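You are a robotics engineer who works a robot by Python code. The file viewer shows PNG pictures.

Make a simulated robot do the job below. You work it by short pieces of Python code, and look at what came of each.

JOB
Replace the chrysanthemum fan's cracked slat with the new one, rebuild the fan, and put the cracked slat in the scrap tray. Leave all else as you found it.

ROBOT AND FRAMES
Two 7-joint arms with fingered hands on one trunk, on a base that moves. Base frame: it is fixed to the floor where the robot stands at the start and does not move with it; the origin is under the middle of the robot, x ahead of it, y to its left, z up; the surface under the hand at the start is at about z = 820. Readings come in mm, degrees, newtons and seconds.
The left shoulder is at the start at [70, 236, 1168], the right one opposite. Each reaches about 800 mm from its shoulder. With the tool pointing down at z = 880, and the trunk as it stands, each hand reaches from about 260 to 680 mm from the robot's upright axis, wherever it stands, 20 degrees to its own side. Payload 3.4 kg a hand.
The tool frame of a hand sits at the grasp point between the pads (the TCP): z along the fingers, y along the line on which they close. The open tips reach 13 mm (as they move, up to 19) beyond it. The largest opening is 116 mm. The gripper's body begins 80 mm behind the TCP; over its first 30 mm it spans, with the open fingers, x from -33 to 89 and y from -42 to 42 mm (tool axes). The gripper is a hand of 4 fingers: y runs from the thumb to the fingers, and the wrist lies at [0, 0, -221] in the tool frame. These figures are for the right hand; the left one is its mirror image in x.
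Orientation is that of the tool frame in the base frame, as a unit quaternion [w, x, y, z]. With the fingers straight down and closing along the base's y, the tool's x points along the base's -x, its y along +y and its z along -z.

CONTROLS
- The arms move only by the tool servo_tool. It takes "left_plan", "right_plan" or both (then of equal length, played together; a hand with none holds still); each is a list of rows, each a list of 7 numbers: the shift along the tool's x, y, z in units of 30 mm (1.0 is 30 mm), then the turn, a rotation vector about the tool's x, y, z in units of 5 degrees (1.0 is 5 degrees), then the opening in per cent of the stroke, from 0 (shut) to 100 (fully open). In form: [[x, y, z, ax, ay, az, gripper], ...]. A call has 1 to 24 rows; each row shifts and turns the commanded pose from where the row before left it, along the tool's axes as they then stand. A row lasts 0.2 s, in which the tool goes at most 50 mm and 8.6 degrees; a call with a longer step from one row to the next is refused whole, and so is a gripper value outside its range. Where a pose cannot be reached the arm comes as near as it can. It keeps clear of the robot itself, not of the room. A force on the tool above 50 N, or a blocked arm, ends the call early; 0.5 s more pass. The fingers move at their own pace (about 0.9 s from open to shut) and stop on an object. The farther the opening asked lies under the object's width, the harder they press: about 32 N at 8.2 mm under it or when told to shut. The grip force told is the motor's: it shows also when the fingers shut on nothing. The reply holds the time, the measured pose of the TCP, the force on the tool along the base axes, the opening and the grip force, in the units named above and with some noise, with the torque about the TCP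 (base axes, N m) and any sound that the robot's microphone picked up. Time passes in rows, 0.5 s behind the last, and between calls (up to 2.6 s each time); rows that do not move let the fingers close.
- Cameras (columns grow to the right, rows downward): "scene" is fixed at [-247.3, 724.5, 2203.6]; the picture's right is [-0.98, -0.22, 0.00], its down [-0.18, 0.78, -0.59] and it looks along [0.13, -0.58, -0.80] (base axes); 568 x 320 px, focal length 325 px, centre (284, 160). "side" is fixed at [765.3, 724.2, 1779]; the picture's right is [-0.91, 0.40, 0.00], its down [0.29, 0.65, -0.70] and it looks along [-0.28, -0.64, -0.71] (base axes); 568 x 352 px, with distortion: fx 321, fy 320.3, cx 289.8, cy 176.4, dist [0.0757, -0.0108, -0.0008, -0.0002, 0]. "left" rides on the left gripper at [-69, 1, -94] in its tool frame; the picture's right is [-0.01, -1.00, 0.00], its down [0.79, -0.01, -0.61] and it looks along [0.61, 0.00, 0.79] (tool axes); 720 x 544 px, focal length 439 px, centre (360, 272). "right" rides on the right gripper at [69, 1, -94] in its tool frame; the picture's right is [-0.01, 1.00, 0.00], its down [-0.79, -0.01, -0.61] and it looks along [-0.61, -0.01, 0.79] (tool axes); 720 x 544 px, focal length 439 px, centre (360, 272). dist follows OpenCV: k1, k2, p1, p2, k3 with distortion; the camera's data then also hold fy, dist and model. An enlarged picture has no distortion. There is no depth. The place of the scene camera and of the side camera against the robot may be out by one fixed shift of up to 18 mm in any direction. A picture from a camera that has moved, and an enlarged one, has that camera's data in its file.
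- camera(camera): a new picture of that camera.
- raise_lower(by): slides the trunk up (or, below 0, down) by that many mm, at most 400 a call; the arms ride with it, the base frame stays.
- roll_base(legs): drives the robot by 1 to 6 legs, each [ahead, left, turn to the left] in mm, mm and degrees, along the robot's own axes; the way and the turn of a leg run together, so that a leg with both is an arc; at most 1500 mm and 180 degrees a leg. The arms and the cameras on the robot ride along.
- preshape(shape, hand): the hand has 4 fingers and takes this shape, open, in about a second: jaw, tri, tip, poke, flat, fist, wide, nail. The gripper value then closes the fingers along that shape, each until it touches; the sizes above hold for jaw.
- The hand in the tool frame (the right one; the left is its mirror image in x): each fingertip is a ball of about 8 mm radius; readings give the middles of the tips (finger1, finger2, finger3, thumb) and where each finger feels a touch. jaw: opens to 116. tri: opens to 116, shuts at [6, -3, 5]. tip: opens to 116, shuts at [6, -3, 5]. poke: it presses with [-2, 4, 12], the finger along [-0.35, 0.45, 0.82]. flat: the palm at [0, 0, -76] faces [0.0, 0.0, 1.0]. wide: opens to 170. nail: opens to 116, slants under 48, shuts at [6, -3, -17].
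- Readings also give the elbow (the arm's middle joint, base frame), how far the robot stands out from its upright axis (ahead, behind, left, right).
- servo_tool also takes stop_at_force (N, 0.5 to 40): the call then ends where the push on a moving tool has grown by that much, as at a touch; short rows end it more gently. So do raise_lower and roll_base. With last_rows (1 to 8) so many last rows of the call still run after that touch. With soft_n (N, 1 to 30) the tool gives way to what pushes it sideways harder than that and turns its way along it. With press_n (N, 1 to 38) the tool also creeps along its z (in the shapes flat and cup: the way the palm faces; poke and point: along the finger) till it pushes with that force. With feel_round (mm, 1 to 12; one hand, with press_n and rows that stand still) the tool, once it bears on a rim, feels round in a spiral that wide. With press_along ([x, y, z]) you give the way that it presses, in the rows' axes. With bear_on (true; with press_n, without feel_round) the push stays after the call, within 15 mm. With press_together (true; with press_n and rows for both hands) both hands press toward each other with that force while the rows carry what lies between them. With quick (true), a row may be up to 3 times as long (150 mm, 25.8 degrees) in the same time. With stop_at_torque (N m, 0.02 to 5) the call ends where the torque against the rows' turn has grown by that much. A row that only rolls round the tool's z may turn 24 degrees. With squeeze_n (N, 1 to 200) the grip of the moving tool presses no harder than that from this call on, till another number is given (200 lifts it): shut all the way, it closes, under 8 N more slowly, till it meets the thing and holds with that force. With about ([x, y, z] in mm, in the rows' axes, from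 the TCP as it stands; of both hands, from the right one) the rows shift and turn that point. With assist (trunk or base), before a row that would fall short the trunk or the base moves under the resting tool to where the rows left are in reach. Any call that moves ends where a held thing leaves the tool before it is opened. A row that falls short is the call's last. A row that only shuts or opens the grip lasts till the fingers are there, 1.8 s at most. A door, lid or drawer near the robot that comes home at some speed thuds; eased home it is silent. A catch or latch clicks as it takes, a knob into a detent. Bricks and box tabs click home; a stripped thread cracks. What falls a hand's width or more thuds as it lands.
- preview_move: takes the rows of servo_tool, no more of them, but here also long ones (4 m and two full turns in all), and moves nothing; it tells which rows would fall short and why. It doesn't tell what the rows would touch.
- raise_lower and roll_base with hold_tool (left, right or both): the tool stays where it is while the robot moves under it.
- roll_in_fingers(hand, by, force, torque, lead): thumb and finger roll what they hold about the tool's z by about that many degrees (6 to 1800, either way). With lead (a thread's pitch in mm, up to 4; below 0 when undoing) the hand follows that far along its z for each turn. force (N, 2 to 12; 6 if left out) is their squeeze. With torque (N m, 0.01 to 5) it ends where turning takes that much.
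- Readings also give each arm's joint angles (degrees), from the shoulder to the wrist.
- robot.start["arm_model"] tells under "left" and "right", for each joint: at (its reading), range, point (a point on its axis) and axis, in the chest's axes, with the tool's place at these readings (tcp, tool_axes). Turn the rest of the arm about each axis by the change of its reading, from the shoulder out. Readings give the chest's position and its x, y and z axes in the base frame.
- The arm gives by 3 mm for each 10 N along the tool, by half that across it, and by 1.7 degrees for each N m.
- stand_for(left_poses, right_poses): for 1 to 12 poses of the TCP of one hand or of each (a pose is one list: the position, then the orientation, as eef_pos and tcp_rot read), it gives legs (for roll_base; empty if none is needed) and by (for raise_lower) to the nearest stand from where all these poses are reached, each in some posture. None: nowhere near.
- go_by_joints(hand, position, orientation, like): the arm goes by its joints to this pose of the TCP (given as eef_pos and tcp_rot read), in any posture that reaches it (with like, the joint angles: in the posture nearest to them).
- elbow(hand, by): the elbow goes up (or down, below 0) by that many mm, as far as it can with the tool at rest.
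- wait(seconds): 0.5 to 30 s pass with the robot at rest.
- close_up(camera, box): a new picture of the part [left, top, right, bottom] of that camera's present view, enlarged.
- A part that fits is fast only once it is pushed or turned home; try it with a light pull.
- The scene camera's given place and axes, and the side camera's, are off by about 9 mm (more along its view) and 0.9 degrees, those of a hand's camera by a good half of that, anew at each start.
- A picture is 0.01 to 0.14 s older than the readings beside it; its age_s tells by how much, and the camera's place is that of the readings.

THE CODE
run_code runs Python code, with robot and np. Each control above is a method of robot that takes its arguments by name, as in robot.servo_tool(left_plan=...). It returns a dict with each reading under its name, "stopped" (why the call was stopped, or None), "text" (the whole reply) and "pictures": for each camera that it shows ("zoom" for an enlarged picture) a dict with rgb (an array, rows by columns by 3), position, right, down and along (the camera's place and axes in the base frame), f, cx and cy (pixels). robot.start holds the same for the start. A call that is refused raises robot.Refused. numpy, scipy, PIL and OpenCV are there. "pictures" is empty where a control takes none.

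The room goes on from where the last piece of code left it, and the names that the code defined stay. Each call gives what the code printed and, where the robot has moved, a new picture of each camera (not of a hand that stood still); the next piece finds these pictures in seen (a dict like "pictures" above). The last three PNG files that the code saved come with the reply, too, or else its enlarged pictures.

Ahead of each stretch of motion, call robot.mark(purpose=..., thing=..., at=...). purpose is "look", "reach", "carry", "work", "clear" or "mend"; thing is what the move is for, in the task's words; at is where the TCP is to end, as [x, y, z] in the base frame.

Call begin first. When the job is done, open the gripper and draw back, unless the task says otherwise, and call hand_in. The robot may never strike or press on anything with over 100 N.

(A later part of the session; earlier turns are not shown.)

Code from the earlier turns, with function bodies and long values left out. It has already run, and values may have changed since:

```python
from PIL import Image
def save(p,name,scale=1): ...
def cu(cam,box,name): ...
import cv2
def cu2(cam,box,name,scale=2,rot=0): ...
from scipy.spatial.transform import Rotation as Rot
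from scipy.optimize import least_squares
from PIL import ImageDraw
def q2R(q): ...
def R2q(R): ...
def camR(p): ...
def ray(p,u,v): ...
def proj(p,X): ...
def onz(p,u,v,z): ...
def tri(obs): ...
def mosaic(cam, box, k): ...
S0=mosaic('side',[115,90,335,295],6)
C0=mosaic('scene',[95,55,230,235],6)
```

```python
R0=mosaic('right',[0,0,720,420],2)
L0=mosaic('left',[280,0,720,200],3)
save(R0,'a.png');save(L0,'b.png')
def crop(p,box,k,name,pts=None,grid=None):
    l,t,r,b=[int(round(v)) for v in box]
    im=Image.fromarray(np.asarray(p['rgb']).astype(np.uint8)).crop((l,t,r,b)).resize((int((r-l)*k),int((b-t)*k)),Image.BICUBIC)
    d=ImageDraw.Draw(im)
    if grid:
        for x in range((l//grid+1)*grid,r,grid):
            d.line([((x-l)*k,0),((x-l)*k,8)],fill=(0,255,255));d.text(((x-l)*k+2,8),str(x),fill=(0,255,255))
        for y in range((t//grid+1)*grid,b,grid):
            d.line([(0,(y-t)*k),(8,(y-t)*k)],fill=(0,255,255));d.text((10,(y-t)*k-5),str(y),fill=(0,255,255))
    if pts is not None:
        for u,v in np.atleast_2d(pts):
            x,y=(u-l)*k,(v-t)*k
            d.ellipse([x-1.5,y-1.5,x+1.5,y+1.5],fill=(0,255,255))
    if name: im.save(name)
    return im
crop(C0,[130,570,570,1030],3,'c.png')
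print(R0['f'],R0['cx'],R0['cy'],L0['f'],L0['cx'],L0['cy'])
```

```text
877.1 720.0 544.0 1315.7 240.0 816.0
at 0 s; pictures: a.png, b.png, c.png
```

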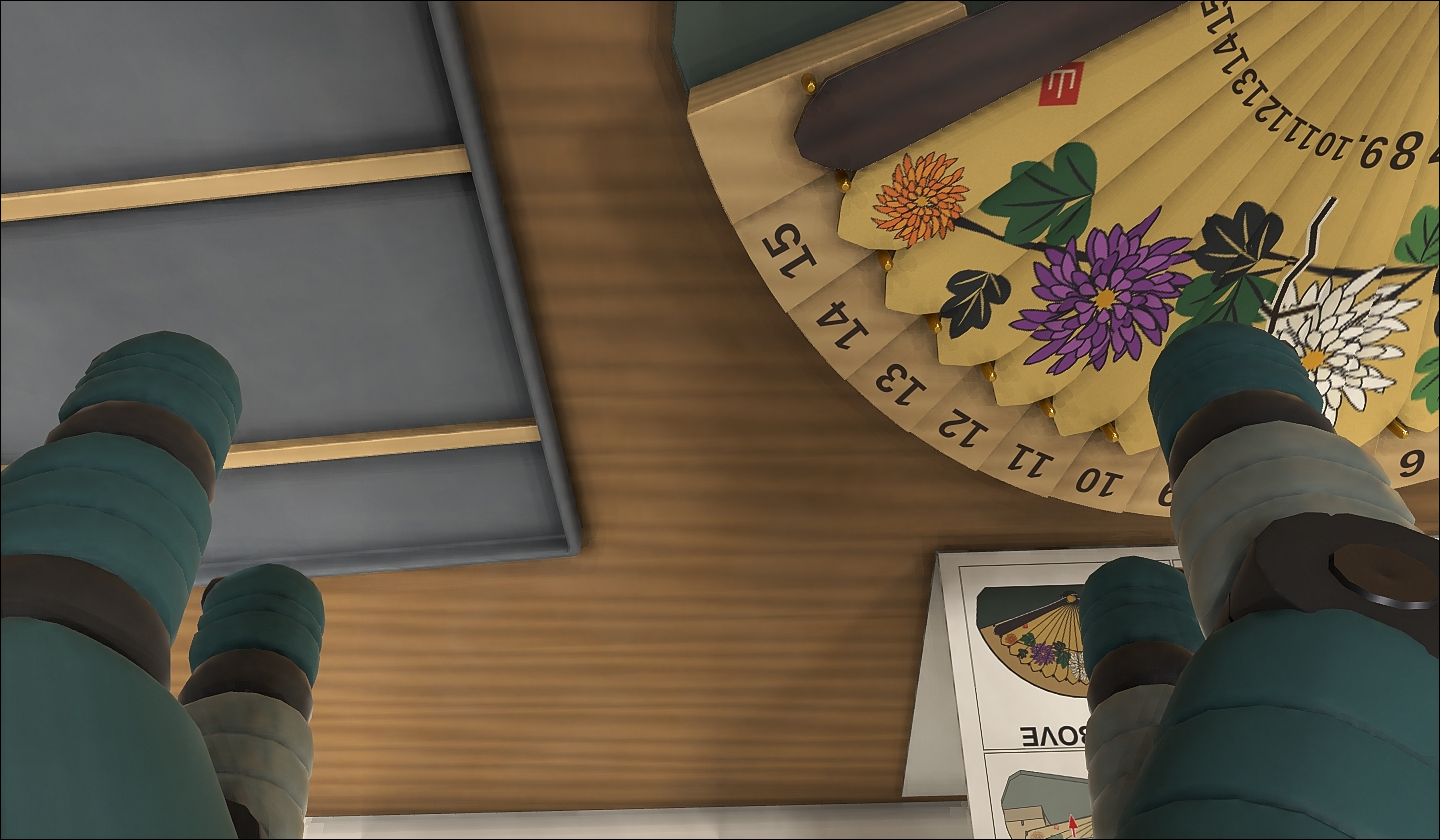

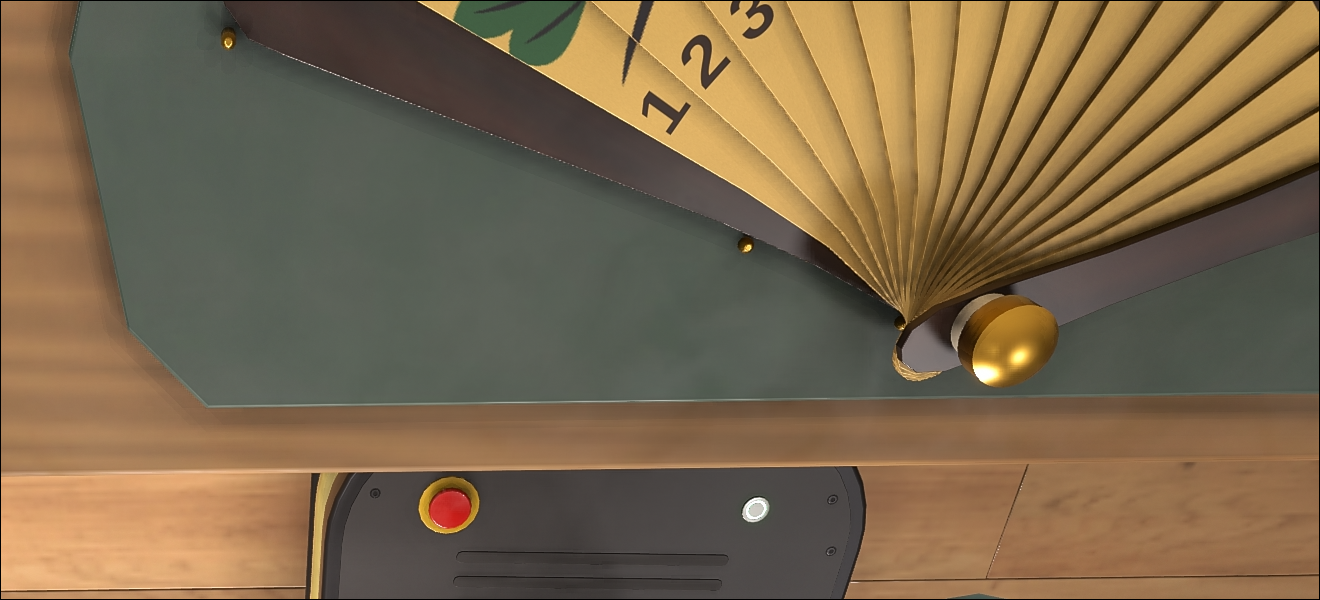

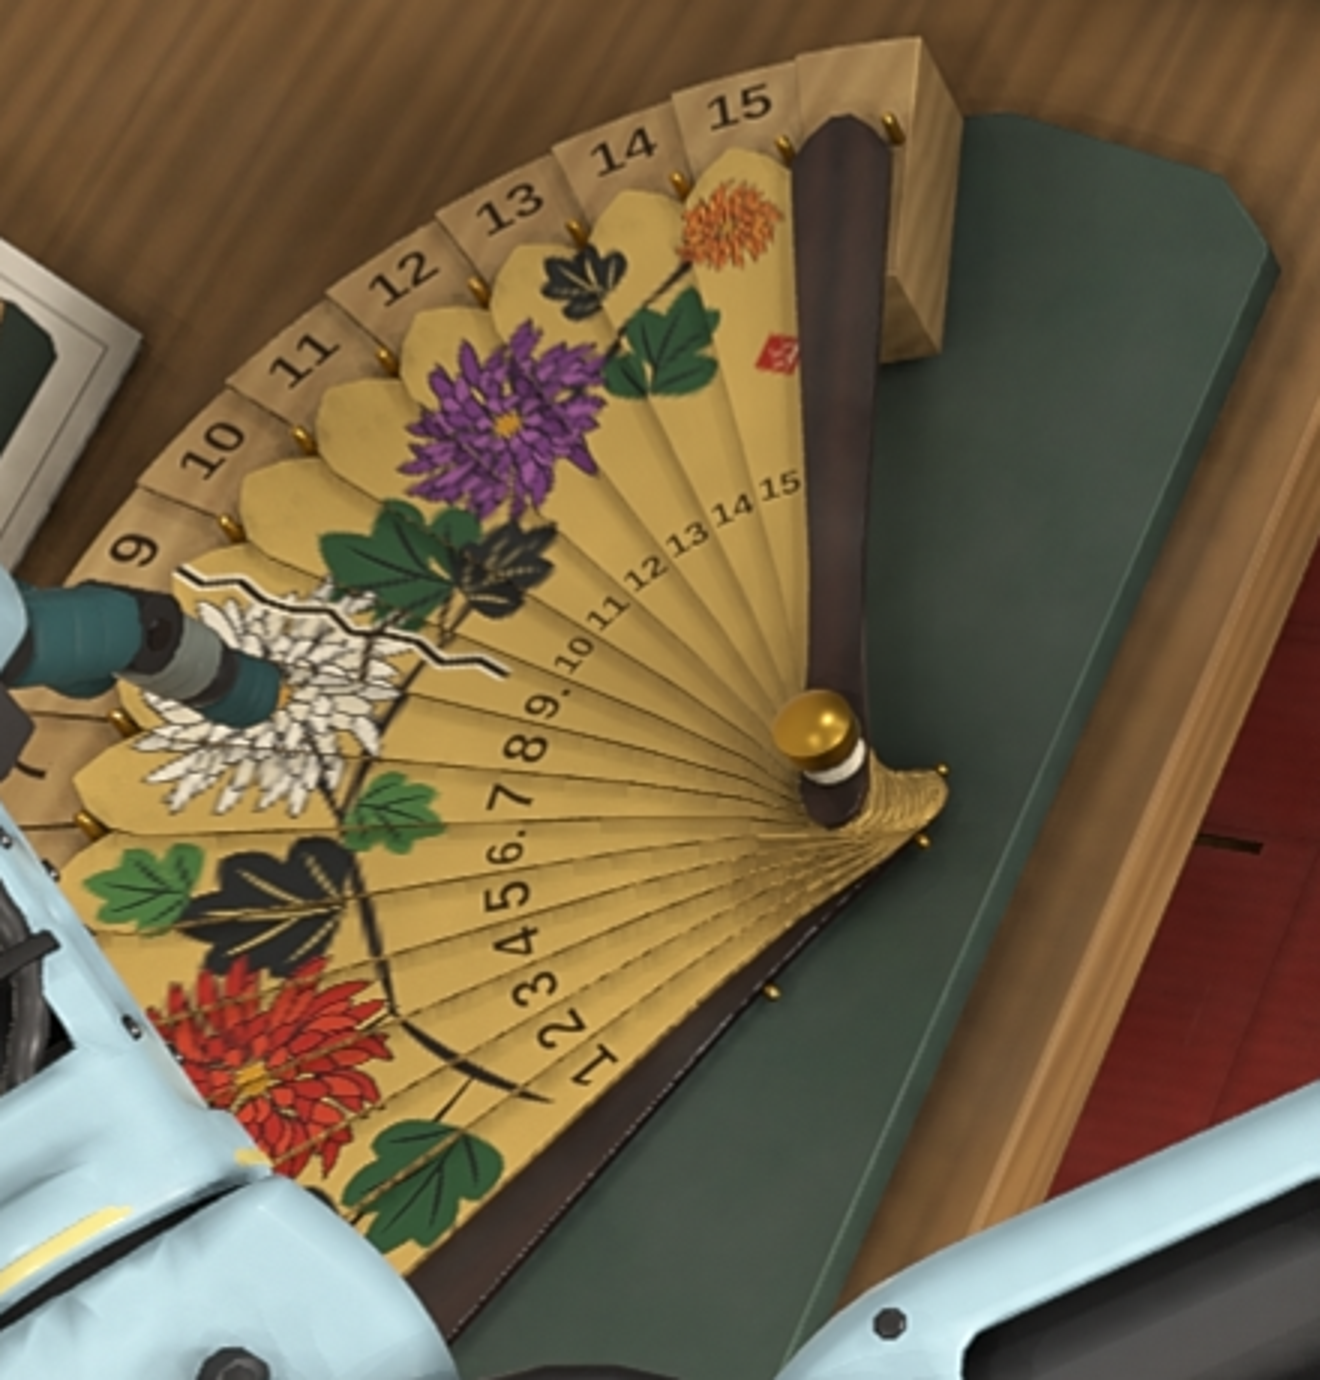

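```python
crop(S0,[610,520,1110,920],3,'a.png')
crop(S0,[660,820,1270,1190],2.4,'b.png')
crop(S0,[340,220,690,400],4,'c.png')
```

```text
at 0 s; pictures: a.png, b.png, c.png
```

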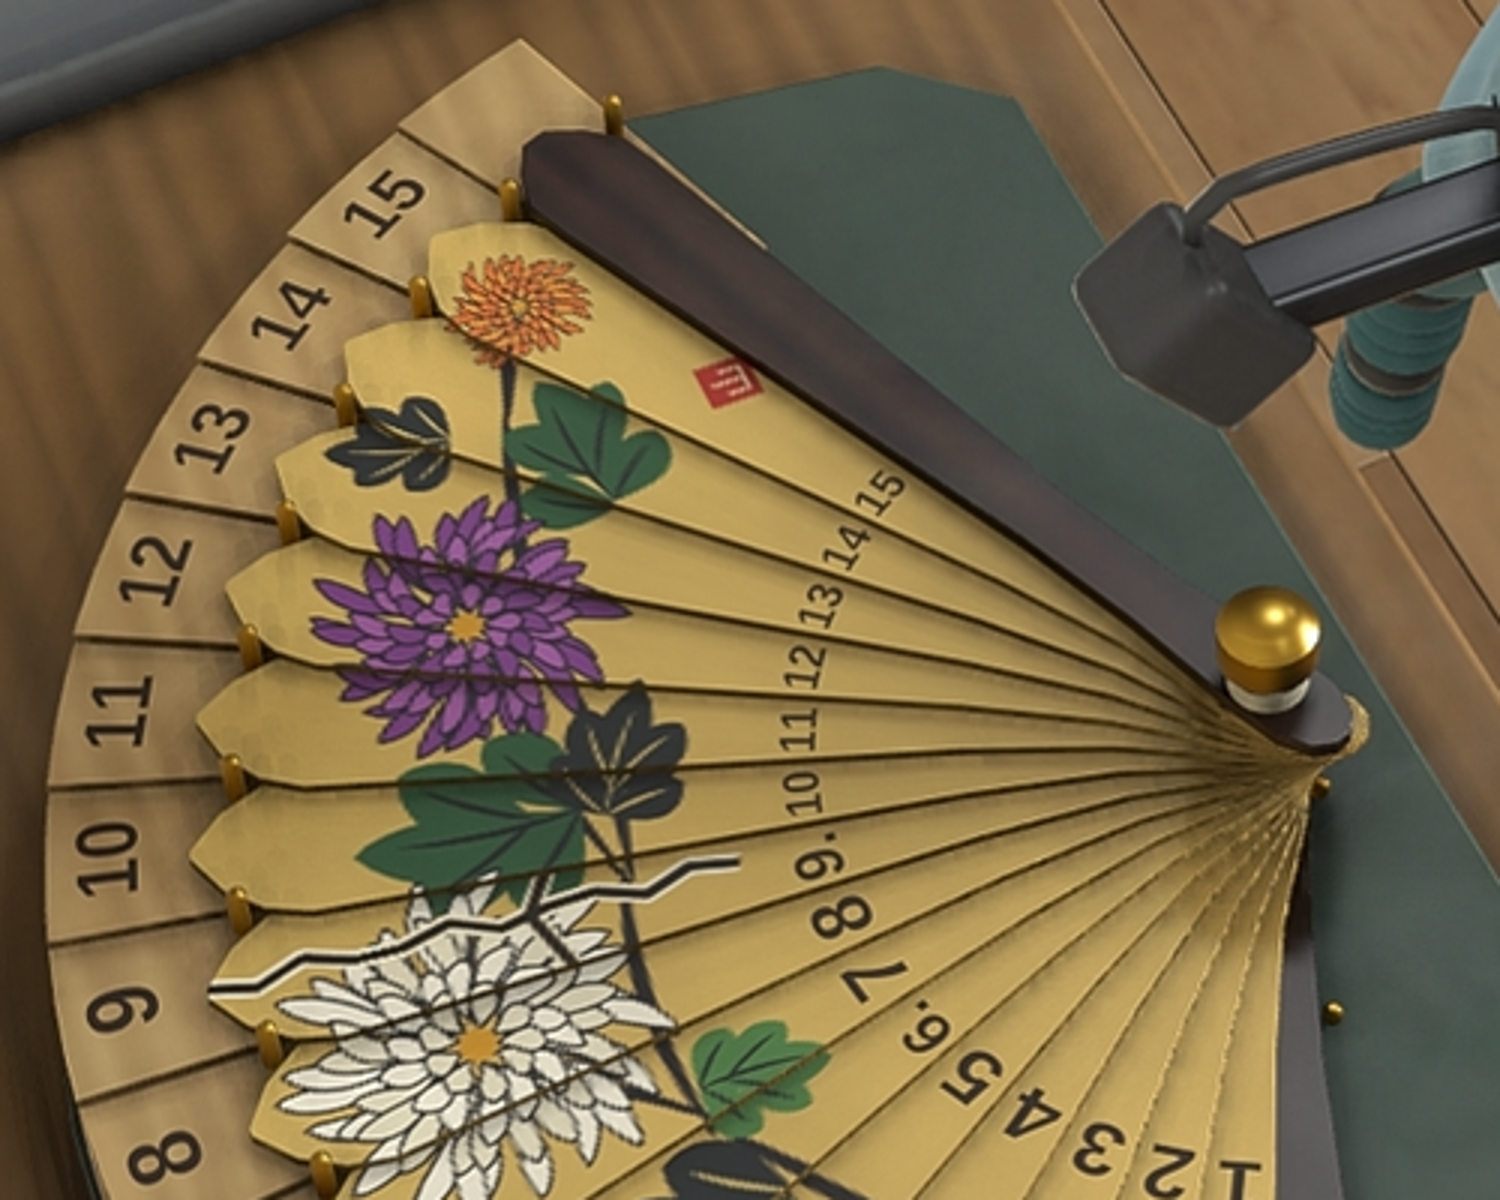

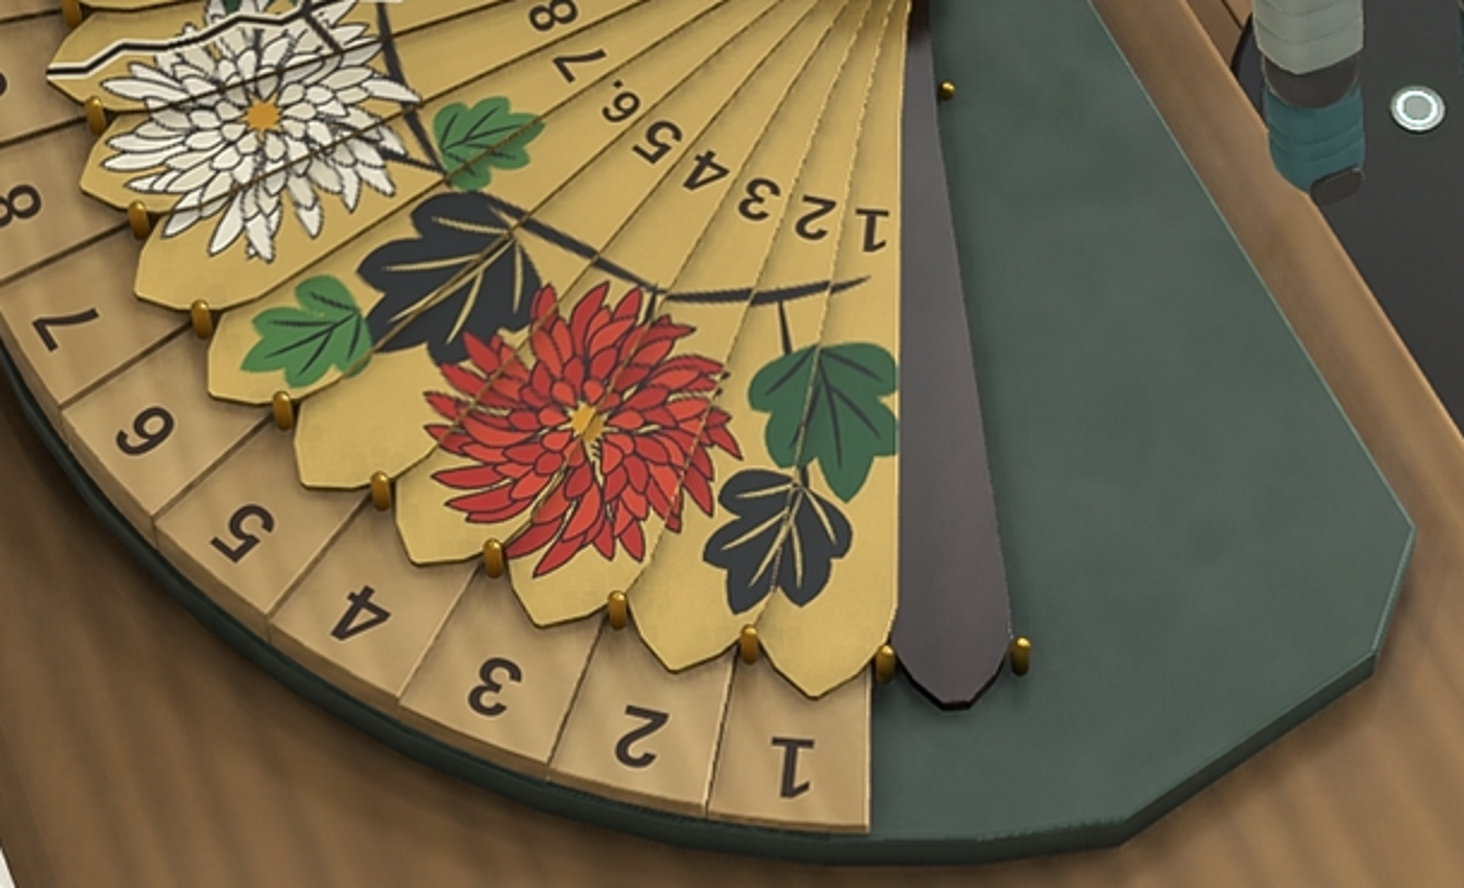

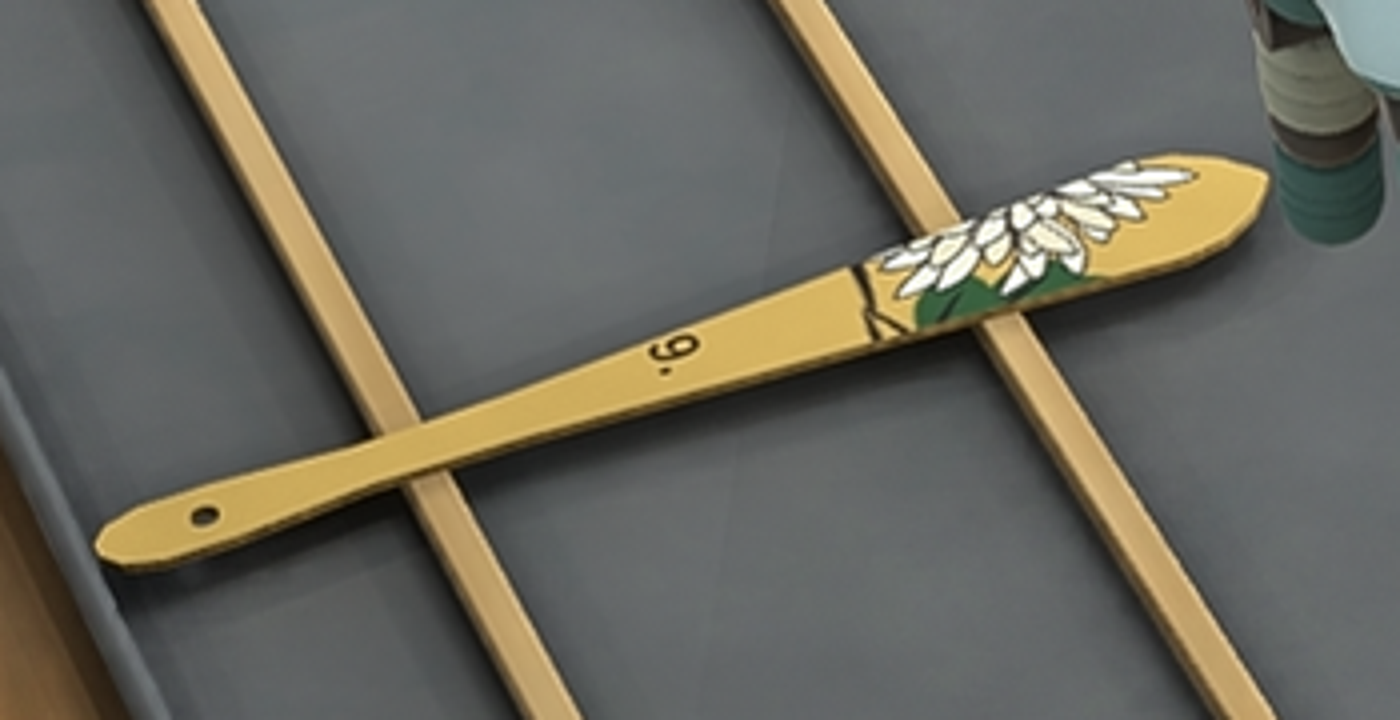

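```python
sa=lambda u,v:('S',610+u/3,520+v/3)
sb=lambda u,v:('S',660+u/2.4,820+v/2.4)
sc=lambda u,v:('S',340+u/4,220+v/4)
cc=lambda u,v:('C',130+u/3,570+v/3)
PICS={'S':S0,'C':C0,'R':R0,'L':L0}
tips={15:[sa(430,237),cc(730,149),('R',838,236)],14:[sa(345,343),cc(617,191),('R',886,307)],13:[sa(275,462),cc(513,245),('R',940,364)],
12:[sa(226,586),cc(414,310),('R',998,405)],11:[sa(196,718),cc(325,387),('R',1061,436)],10:[sa(190,857),cc(245,474),('R',1129,455)],9:[sa(208,993),cc(178,572)],8:[sa(251,1133)],
7:[sb(135,293),cc(75,778)],6:[sb(208,394)],5:[sb(301,485)],4:[sb(413,562)],3:[sb(537,625)],2:[sb(672,669)],1:[sb(815,696)]}
steps={16:[sa(398,128),cc(796,56),('R',733,224)],15:[sa(288,238),cc(672,93),('R',787,313)],14:[sa(198,357),cc(552,145),('R',846,380)],13:[sa(125,493),cc(437,210),('R',910,433)],12:[sa(74,635),cc(327,292),('R',977,472)],11:[sa(48,787),cc(226,383),('R',1048,497)],10:[sa(50,943),cc(138,484),('R',1121,513)],9:[sa(78,1102)],
 6:[sb(155,515)],5:[sb(270,613)],4:[sb(401,697)],3:[sb(551,762)],2:[sb(707,805)],1:[sb(869,825)]}
free={'cap':[sa(1268,628),cc(813,725),('L',1014,346)],'pinA':[sa(1333,1012),cc(771,992),('L',746,244)],'pinB':[sb(1021,645),('L',229,40)],
'b1':[sb(1414,528),('L',208,406)],'b2':[sb(1375,655),('L',130,327)],'b3':[sb(1125,820),('L',70,55)],'b4':[sa(1016,98),cc(1268,243)],'b5':[sa(880,67),cc(1224,175)],
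'dot9':[sa(829,838),cc(565,692),('R',1365,165)],'purple':[sa(466,627),cc(507,427),('R',1105,299)],'white':[sa(478,1046),('R',1314,359)],'jend':[sa(520,39),cc(919,38),('R',688,116)],
'tray_fl':[('S',474,600),('C',277,522),('R',578,552)],'tray_nl':[('S',872,456),('C',591,551)],'tray_nr':[('S',570,37),('C',749,97)],'tray_fr':[('S',247,125),('C',487,79)],
'hole':[sc(205,516),('C',402,307)],'ntip':[sc(1270,176),('C',612,325)],'ndot':[sc(666,371),('C',490,311)],
'red_fr':[('S',61,149),('C',364,49)],'red_nr':[('S',184,118),('C',452,54)],'tab_fr':[('S',23,160),('C',358,42)],
'rail1r':[('S',325,109),('C',545,86)],'rail2r':[('S',451,74),('C',644,94)],'estop':[('L',450,509)],'card':[('S',524,809),cc(141,336),('R',938,551)]}
del free['estop']
def adj(p,d):
    q=dict(p);Rm=Rot.from_rotvec(np.radians(d[3:6])).as_matrix()
    q['position']=np.array(p['position'])+d[:3]
    for k in ['right','down','along']: q[k]=Rm@np.array(p[k])
    return q
names=list(free)
X0=np.array([tri([(PICS[c],u,v) for c,u,v in free[n]])[0] for n in names])
def fanpt(m,k,r,da=0,dz=0):
    a=np.radians(m[4]+m[5]*(k-8+da)); return np.array([m[0]+r*np.cos(a),m[1]+r*np.sin(a),m[2]+m[3]*(k-8)+dz])
def res(x):
    cams={c:adj(PICS[c],x[6*i:6*i+6]) for i,c in enumerate('SCRL')}
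    m=x[24:33];X=x[33:].reshape(-1,3);r=[]
    for k,ob in tips.items():
        for c,u,v in ob: r+=list(proj(cams[c],fanpt(m,k,m[6]))[0]-[u,v])
    for k,ob in steps.items():
        for c,u,v in ob: r+=list(proj(cams[c],fanpt(m,k,m[7],-0.5,-m[8]))[0]-[u,v])
    for n,P in zip(names,X):
        for c,u,v in free[n]: r+=list((proj(cams[c],P)[0]-[u,v])*0.6)
    r+=list((X[0,:2]-m[:2])*2)
    for i,(s,a) in enumerate([(9,.6),(9,.6),(3,.35),(3,.35)]): r+=list(x[6*i:6*i+3]/s*.7)+list(x[6*i+3:6*i+6]/a*.7)
    return np.array(r)
x0=np.r_[np.zeros(24),[X0[0,0],X0[0,1],850,2,0,-9,220,250,2],X0.ravel()]
sol=least_squares(res,x0,loss='soft_l1');x=sol.x
print(np.sqrt(np.mean(sol.fun**2)));print(x[:24].reshape(4,6));M=x[24:33];print(M)
PT=dict(zip(names,x[33:].reshape(-1,3)))
for n in names: print(n,PT[n])
CAM={c:adj(PICS[c],x[6*i:6*i+6]) for i,c in enumerate('SCRL')}
```

```text
1.4318063772231342
[[ 5.02  8.86  1.35 -0.07  0.66 -0.7 ]
 [-8.75 -0.89 -8.4   0.76 -0.57 -0.37]
 [-8.55  2.91 -4.1  -0.34 -3.77  0.74]
 [14.75 -4.55  6.59 -0.27 -0.16  0.25]]
[474.89 102.35 868.05   2.74   0.87  -8.52 208.91 236.24   1.91]
cap [474.58 102.33 904.69]
pinA [482.56 150.31 846.8 ]
pinB [527.66 289.11 842.58]
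b1 [431.11 294.52 831.59]
b2 [453.16 317.22 828.58]
b3 [522.26 330.02 830.6 ]
b4 [444.96 -96.85 850.99]
b5 [ 468.28 -119.34  848.73]
dot9 [567.58  86.78 869.67]
purple [610.06  16.7  876.55]
white [637.99 104.4  865.67]
jend [ 549.99 -121.46  889.68]
tray_fl [ 742.92 -176.53  856.33]
tray_nl [ 456.2  -209.39  846.38]
tray_nr [ 511.15 -806.09  863.56]
tray_fr [ 793.21 -775.17  866.24]
hole [ 741.62 -446.57  859.01]
ntip [ 533.6  -466.02  858.26]
ndot [ 654.48 -456.43  858.33]
red_fr [ 935.31 -783.92  876.27]
red_nr [ 839.2  -795.18  874.16]
tab_fr [ 969.97 -822.7   850.81]
rail1r [ 729.76 -779.34  863.02]
rail2r [ 620.95 -786.93  864.75]
card [752.73  -9.74 842.95]
at 0 s; pictures: none, as the robot has not moved
```

```python
for n in names:
    X,e=tri([(PICS[c],u,v) for c,u,v in free[n]])
    print(n,X,np.array(e),[ (c,(proj(CAM[c],PT[n])[0]-[u,v]).round(1)) for c,u,v in free[n]])
for k,ob in tips.items():
    if len(ob)>1:
        X,e=tri([(PICS[c],u,v) for c,u,v in ob]);print(k,X,np.array(e),[ (c,(proj(CAM[c],fanpt(M,k,M[6]))[0]-[u,v]).round(1)) for c,u,v in ob])
```

```text
cap [474.61  98.44 906.66] [14.77 11.3  20.47] [('S', array([-0.5,  0.8])), ('C', array([-1.4,  1.2])), ('L', array([ 0.5, -0. ]))]
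pinA [482.71 148.06 852.09] [15.29 10.79 18.94] [('S', array([-1.3, -1.3])), ('C', array([0.4, 0.3])), ('L', array([-0.5, -0. ]))]
pinB [529.73 291.96 860.81] [15.21 15.21] [('S', array([ 0.7, -0.1])), ('L', array([ 0.1, -0.3]))]
b1 [445.11 301.27 871.59] [11.94 11.94] [('S', array([-0.4,  0.3])), ('L', array([0. , 0.3]))]
b2 [462.77 320.76 861.02] [12.79 12.79] [('S', array([-0.,  0.])), ('L', array([-0.,  0.]))]
b3 [524.1  330.85 848.35] [14.46 14.46] [('S', array([-0.,  0.])), ('L', array([-0.,  0.]))]
b4 [ 457.98 -122.47  835.46] [4.74 4.74] [('S', array([-0.4, -0.7])), ('C', array([0.1, 1.2]))]
b5 [ 481.77 -145.06  832.98] [3.87 3.87] [('S', array([0.1, 0.1])), ('C', array([-0. , -0.1]))]
dot9 [567.13  79.44 870.89] [8.85 5.71 8.07] [('S', array([-11.3,   0.7])), ('C', array([-4.7, -2.8])), ('R', array([ 0.3, -2.7]))]
purple [613.94   8.48 875.96] [10.51  6.66 13.64] [('S', array([-0.2,  0.6])), ('C', array([ 2.7, -0.6])), ('R', array([0.3, 0.4]))]
white [641.5   98.95 860.13] [11.32 11.32] [('S', array([1.1, 0.1])), ('R', array([-0.3,  0.5]))]
jend [ 554.12 -130.51  888.4 ] [11.34  8.39 14.23] [('S', array([-1.3,  0.2])), ('C', array([-0.4, -0.9])), ('R', array([ 0.2, -0.6]))]
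tray_fl [ 752.63 -194.53  837.92] [ 8.66 10.36 17.57] [('S', array([0.8, 0.5])), ('C', array([-5.3, -1.1])), ('R', array([-0.4, -0.5]))]
tray_nl [ 470.61 -237.7   830.  ] [4.64 4.64] [('S', array([-0. , -0.1])), ('C', array([0. , 0.1]))]
tray_nr [ 533.37 -852.83  844.83] [7.3 7.3] [('S', array([0.3, 0.5])), ('C', array([-0.2, -0.7]))]
tray_fr [ 820.19 -816.55  849.32] [5.51 5.51] [('S', array([0.2, 0.3])), ('C', array([-0.1, -0.4]))]
hole [ 762.96 -477.84  843.16] [4.1 4.1] [('S', array([0.2, 0.3])), ('C', array([-0.1, -0.4]))]
ntip [ 552.04 -500.28  841.4 ] [5.03 5.03] [('S', array([0.4, 0.6])), ('C', array([-0.1, -0.9]))]
ndot [ 674.84 -489.62  842.33] [6.33 6.33] [('S', array([-0.6, -1. ])), ('C', array([0.2, 1.9]))]
red_fr [ 965.04 -823.94  860.03] [4.75 4.75] [('S', array([0.1, 0.1])), ('C', array([-0. , -0.1]))]
red_nr [ 867.49 -837.11  857.67] [6.6 6.6] [('S', array([-0.4, -0.7])), ('C', array([0.3, 1.2]))]
tab_fr [1001.52 -865.09  833.13] [4.79 4.79] [('S', array([-0., -0.])), ('C', array([0., 0.]))]
rail1r [ 755.73 -821.92  845.76] [6.5 6.5] [('S', array([-0.1, -0.1])), ('C', array([0.1, 0.2]))]
rail2r [ 644.96 -831.07  846.96] [6.71 6.71] [('S', array([0.2, 0.3])), ('C', array([-0.1, -0.5]))]
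card [758.66 -20.81 831.75] [11.48  7.26 16.99] [('S', array([3.3, 1.2])), ('C', array([-1.7, -2.8])), ('R', array([-0.6,  0.1]))]
15 [589.66 -84.7  886.04] [10.87  7.9  14.57] [('S', array([ 2.7, -0.7])), ('C', array([ 4.2, -0.5])), ('R', array([ 0. , -5.6]))]
14 [614.84 -66.35 882.66] [10.19  8.26 15.  ] [('S', array([ 1.9, -1. ])), ('C', array([ 5.5, -0.4])), ('R', array([-0.8, -3.1]))]
13 [637.09 -44.71 878.88] [ 9.91  8.49 14.87] [('S', array([ 1.7, -2. ])), ('C', array([ 4.9, -0.3])), ('R', array([-1.8, -3. ]))]
12 [655.25 -20.21 875.76] [ 9.7   8.55 14.96] [('S', array([ 0.7, -1.7])), ('C', array([ 4.4, -0. ])), ('R', array([-1.9, -0.8]))]
11 [669.69   6.91 872.69] [ 9.78  8.1  14.55] [('S', array([ 0.5, -1.6])), ('C', array([ 3.1, -0.1])), ('R', array([-2.8, -0.9]))]
10 [679.72  36.28 869.73] [10.03  7.84 14.31] [('S', array([-0.1, -2.2])), ('C', array([ 1.9, -0.4])), ('R', array([-4.7,  0.1]))]
9 [694.93  56.48 856.86] [1.87 1.87] [('S', array([-0.6, -1.1])), ('C', array([ 0.1, -1.6]))]
7 [693.07 119.3  851.3 ] [1.95 1.95] [('S', array([-1.1, -1.3])), ('C', array([-0.1, -1.1]))]
at 0 s; pictures: none, as the robot has not moved
```

```python
def res(x):
    cams={c:adj(PICS[c],x[6*i:6*i+6]) for i,c in enumerate('SCRL')}
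    m=x[24:33];X=x[33:].reshape(-1,3);r=[]
    for k,ob in tips.items():
        for c,u,v in ob: r+=list(proj(cams[c],fanpt(m,k,m[6]))[0]-[u,v])
    for k,ob in steps.items():
        for c,u,v in ob: r+=list(proj(cams[c],fanpt(m,k,m[7],-0.5,-m[8]))[0]-[u,v])
    for n,P in zip(names,X):
        for c,u,v in free[n]: r+=list((proj(cams[c],P)[0]-[u,v])*0.6)
    D=dict(zip(names,X))
    r+=list((X[0,:2]-m[:2])*2)
    for g in [['b1','b2','b3','b4','b5'],['tray_fl','tray_nl','tray_nr','tray_fr'],['hole','ntip','ndot']]:
        z=np.array([D[n][2] for n in g]);r+=list((z-z.mean())*1.0)
    cs=(x[0:3]+x[6:9])/2
    r+=list(cs/14)+list((x[0:3]-cs)/8)+list((x[6:9]-cs)/8)+list(x[3:6]/.7)+list(x[9:12]/.7)
    for i in (2,3): r+=list(x[6*i:6*i+3]/3)+list(x[6*i+3:6*i+6]/.35)
    return np.array(r)
sol=least_squares(res,x0);x=sol.x
print(np.sqrt(np.mean(sol.fun**2)));print(x[:24].reshape(4,6));M=x[24:33];print(M)
PT=dict(zip(names,x[33:].reshape(-1,3)))
CAM={c:adj(PICS[c],x[6*i:6*i+6]) for i,c in enumerate('SCRL')}
for n in names: print(n,PT[n],[ (c,(proj(CAM[c],PT[n])[0]-[u,v]).round(1).tolist()) for c,u,v in free[n]])
for k,ob in tips.items(): print(k,[ (c,(proj(CAM[c],fanpt(M,k,M[6]))[0]-[u,v]).round(1).tolist()) for c,u,v in ob])
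for k,ob in steps.items(): print(k,[ (c,(proj(CAM[c],fanpt(M,k,M[7],-.5,-M[8]))[0]-[u,v]).round(1).tolist()) for c,u,v in ob])
```

```text
1.3690415658027504
[[ -1.4   -2.99  -5.2    0.6    0.96  -0.53]
 [ -3.88 -11.16  -8.19   1.3   -0.1   -0.59]
 [ -6.84   1.71  -5.1   -0.19  -0.99   0.3 ]
 [  6.96  -1.38   5.41  -0.1   -0.27   0.5 ]]
[466.27 100.69 856.25   2.57   1.14  -8.53 208.18 235.53   3.12]
cap [465.73 100.88 894.04] [('S', [-0.2, 0.4]), ('C', [-0.6, 0.0]), ('L', [0.7, -0.9])]
pinA [473.95 150.88 836.78] [('S', [-1.1, 0.6]), ('C', [-0.3, 0.6]), ('L', [0.2, 0.6])]
pinB [520.97 293.21 844.53] [('S', [0.6, -0.1]), ('L', [0.1, -0.2])]
b1 [425.37 298.19 833.78] [('S', [-0.4, 0.2]), ('L', [-0.0, 0.3])]
b2 [447.81 320.84 833.28] [('S', [-0.8, -1.4]), ('L', [-0.8, 0.1])]
b3 [515.57 333.72 833.67] [('S', [-0.3, -0.3]), ('L', [-0.2, 0.1])]
b4 [436.27 -99.7  834.36] [('S', [-1.2, 0.6]), ('C', [1.6, 0.8])]
b5 [ 459.55 -120.76  833.85] [('S', [0.1, 0.5]), ('C', [0.1, -0.6])]
dot9 [557.31  88.61 860.65] [('S', [-7.7, 0.8]), ('C', [-5.7, -1.8]), ('R', [0.8, -5.6])]
purple [601.13  17.26 865.32] [('S', [0.5, 0.5]), ('C', [1.0, -0.5]), ('R', [0.1, 0.6])]
white [628.73 104.78 855.09] [('S', [1.7, 0.2]), ('R', [-0.5, 0.9])]
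jend [ 541.16 -122.91  874.64] [('S', [-0.7, 0.4]), ('C', [-0.2, -0.9]), ('R', [0.2, -0.4])]
tray_fl [ 734.43 -180.7   835.66] [('S', [0.7, 1.1]), ('C', [-3.2, -0.8]), ('R', [-1.1, -1.6])]
tray_nl [ 447.44 -208.22  834.35] [('S', [1.5, -1.4]), ('C', [-2.3, -0.5])]
tray_nr [ 503.27 -815.64  835.3 ] [('S', [0.1, 0.9]), ('C', [0.2, -0.8])]
tray_fr [ 786.97 -786.09  835.41] [('S', [-0.3, 0.8]), ('C', [0.7, -0.4])]
hole [ 733.68 -450.92  836.39] [('S', [0.2, 0.2]), ('C', [-0.2, -0.4])]
ntip [ 525.31 -470.55  836.48] [('S', [0.3, 0.9]), ('C', [0.0, -1.0])]
ndot [ 646.39 -460.83  836.37] [('S', [-0.6, -1.2]), ('C', [0.2, 1.7])]
red_fr [ 929.53 -793.75  845.65] [('S', [0.0, 0.1]), ('C', [-0.0, -0.1])]
red_nr [ 832.86 -804.79  844.27] [('S', [-0.5, -0.8]), ('C', [0.3, 1.2])]
tab_fr [ 964.49 -833.23  818.87] [('S', [-0.0, -0.0]), ('C', [0.0, 0.0])]
rail1r [ 722.69 -788.02  834.38] [('S', [-0.1, -0.1]), ('C', [0.0, 0.2])]
rail2r [ 613.41 -795.38  836.91] [('S', [0.2, 0.4]), ('C', [-0.1, -0.5])]
card [743.66 -11.34 825.91] [('S', [3.5, 2.4]), ('C', [-0.5, -1.8]), ('R', [-1.4, 1.9])]
15 [('S', [2.4, -1.0]), ('C', [2.7, -1.0]), ('R', [-0.8, -4.5])]
14 [('S', [1.6, -1.4]), ('C', [4.0, -0.9]), ('R', [-1.5, -2.7])]
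13 [('S', [1.4, -2.6]), ('C', [3.5, -0.8]), ('R', [-2.3, -2.7])]
12 [('S', [0.5, -2.3]), ('C', [3.2, -0.4]), ('R', [-2.2, -0.4])]
11 [('S', [0.4, -2.2]), ('C', [2.1, -0.5]), ('R', [-2.8, -0.2])]
10 [('S', [-0.2, -2.8]), ('C', [1.1, -0.7]), ('R', [-4.6, 0.9])]
9 [('S', [-0.5, -1.6]), ('C', [-0.3, -1.8])]
8 [('S', [-0.8, -2.1])]
7 [('S', [-0.9, -1.8]), ('C', [0.3, -1.3])]
6 [('S', [-0.5, -2.0])]
5 [('S', [-0.6, -1.9])]
4 [('S', [-1.6, -1.1])]
3 [('S', [-1.9, -0.8])]
2 [('S', [-2.5, 0.2])]
1 [('S', [-3.7, 0.5])]
16 [('S', [-1.5, 1.1]), ('C', [-1.9, 0.5]), ('R', [2.8, 3.9])]
15 [('S', [-0.8, 0.7]), ('C', [-1.7, 1.2]), ('R', [2.1, 1.3])]
14 [('S', [-1.2, 1.8]), ('C', [-2.0, 1.6]), ('R', [2.0, 2.1])]
13 [('S', [-0.7, 1.1]), ('C', [-2.4, 2.2]), ('R', [1.4, 1.1])]
12 [('S', [-0.1, 1.8]), ('C', [-2.1, 1.3]), ('R', [1.8, 0.5])]
11 [('S', [0.3, 1.7]), ('C', [-1.6, 1.2]), ('R', [1.7, 1.8])]
10 [('S', [0.3, 1.9]), ('C', [-1.7, 1.2]), ('R', [3.0, 1.1])]
9 [('S', [1.1, 1.6])]
6 [('S', [1.3, 2.2])]
5 [('S', [1.3, 2.3])]
4 [('S', [2.3, 1.7])]
3 [('S', [1.4, 1.1])]
2 [('S', [2.2, 0.9])]
1 [('S', [2.7, 0.9])]
at 0 s; pictures: none, as the robot has not moved
```

```python
C1=mosaic('scene',[20,55,330,315],4)
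S1=mosaic('side',[230,170,440,352],5)
save(C1,'a.png');save(S1,'b.png')
for u,v in [(60,472),(1300,460)]: print('edge',onz(CAM['L'],u,v,820))
Lraw=robot.start['pictures']['left']
for u,v in [(205,158),(170,0)]: print('corner',onz(Lraw,u,v,820))
```

```text
edge [398.44 345.15 820.  ]
edge [408.95 -46.99 820.  ]
corner [390.53 437.32 820.  ]
corner [517.32 438.03 820.  ]
at 0 s; pictures: a.png, b.png
```

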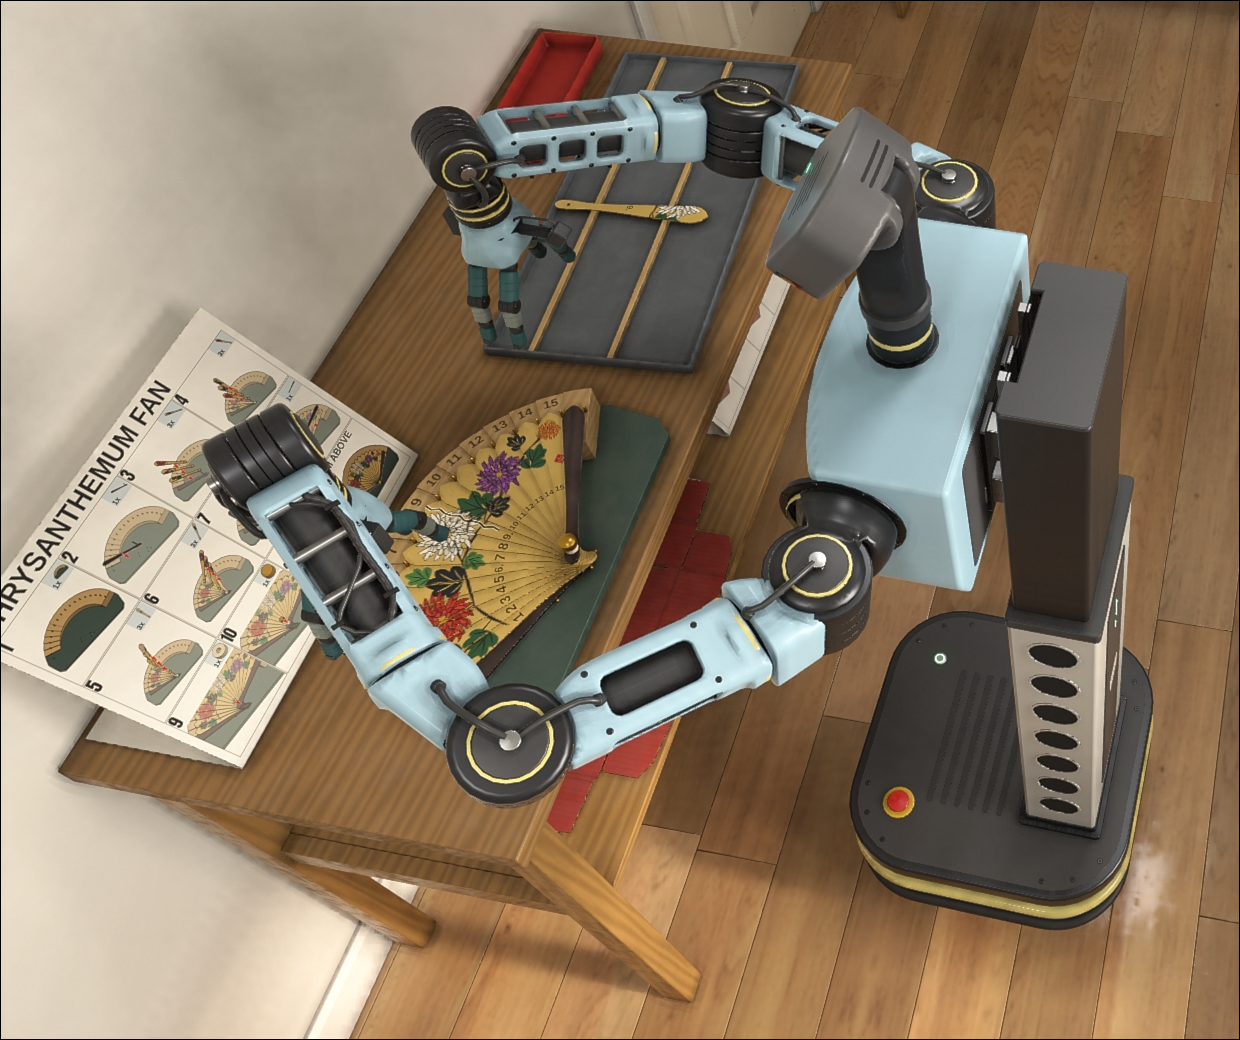

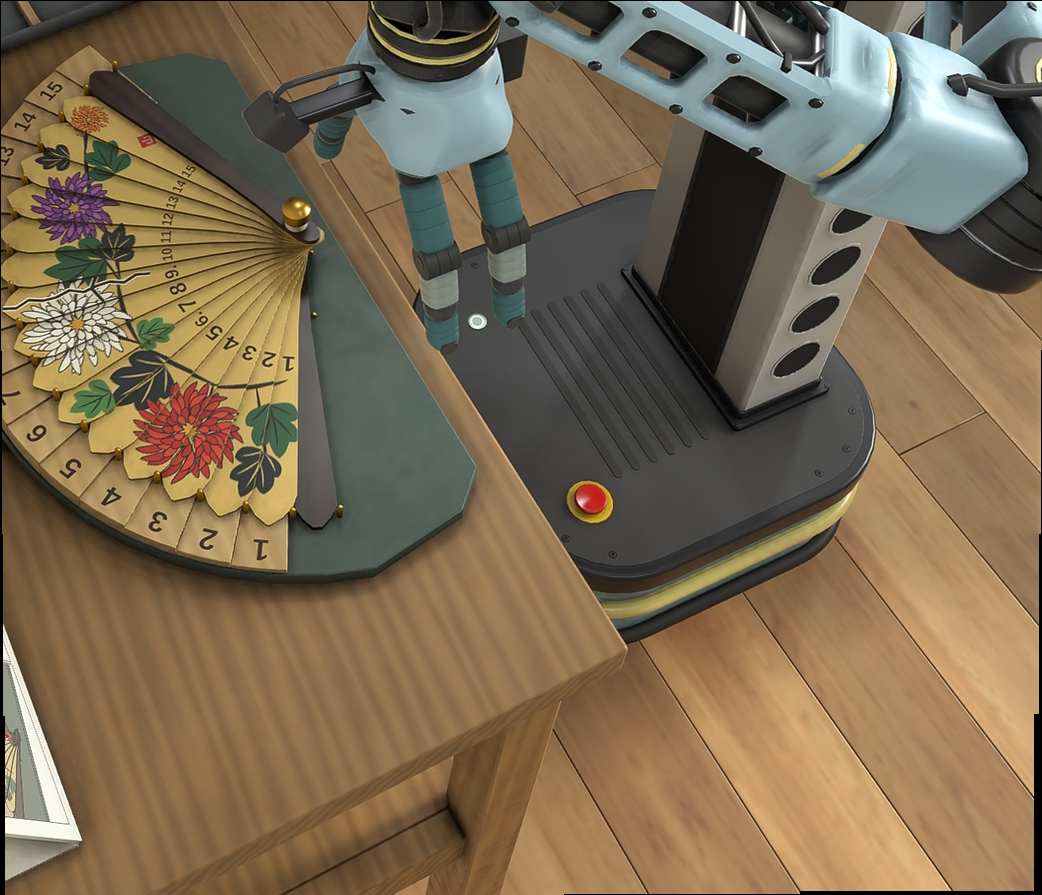

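```python
C1a=adj(C1,x[6:12]);S1a=adj(S1,x[0:6])
E,e=tri([(C1a,899,800),(S1a,590,497),(CAM['L'],450,509)]);print(E,e)
E,e=tri([(C1a,940,658),(S1a,477,322),(CAM['L'],756,510)]);print(E,e)
zt=E[2]
for u,v in [(850,800),(884,680),(925,620),(975,611),(1140,660),(1130,850),(1060,900),(900,868),(865,845)]: print(onz(C1a,u,v,zt))
print('leg foot',onz(C1a,693,1002,0),onz(C1a,700,968,0),'top corner',onz(C1a,520,860,820),onz(C1a,851,66,820),onz(C1a,58,770,820))
def onx(p,u,v,xx):
    o,d=ray(p,u,v); return o+d*(xx-o[0])/d[0]
def ony(p,u,v,yy):
    o,d=ray(p,u,v); return o+d*(yy-o[1])/d[1]
print('shelf corner',ony(C1a,618,880,400),ony(C1a,618,880,370), onx(C1a,640,830,420),onx(C1a,820,300,420))
print('card', tri([(C1a,243,767),(S1a,80,845)]), onz(C1a,200,308,1000),tri([(C1a,200,308),(CAM['S'],120,606)]))
for u,v in [(120,327),(260,316),(61,149),(184,118),(132,336),(256,298)]: print('red',onz(CAM['S'],u,v,846))
```

```text
[132.37 117.29 257.92] [np.float64(0.3760657743715404), np.float64(5.6447704701392105), np.float64(5.33061568566869)]
[ 133.18 -123.26  252.32] [np.float64(0.5084522204872024), np.float64(5.869915407868163), np.float64(5.4617468894783965)]
[206.68 131.01 252.32]
[211.69 -67.58 252.32]
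[ 175.61 -183.79  252.32]
[  98.84 -216.84  252.32]
[-183.94 -186.72  252.32]
[-222.3   116.85  252.32]
[-135.77  208.83  252.32]
[104.19 213.1  252.32]
[164.51 191.49 252.32]
leg foot [411.56 415.83   0.  ] [419.16 365.86   0.  ] top corner [392.48 434.16 820.  ] [ 428.81 -844.8   820.  ] [931.12 449.23 820.  ]
shelf corner [344.41 400.   663.61] [401.43 370.   516.95] [420.   291.34 462.38] [ 420.   -544.35  590.74]
card (array([734.7 , 405.15, 818.68]), [np.float64(1.4040651506951765), np.float64(1.4040651506951565)]) [ 977.19  -58.69 1000.  ] (array([ 896.4 ,   -8.35, 1079.65]), [np.float64(1.005953666198057), np.float64(1.005953666197882)])
red [ 910.94 -541.56  846.  ]
red [ 815.34 -514.54  846.  ]
red [ 929.55 -793.44  846.  ]
red [ 832.58 -800.8   846.  ]
red [ 904.11 -527.57  846.  ]
red [ 814.77 -537.11  846.  ]
at 0 s; pictures: none, as the robot has not moved
```

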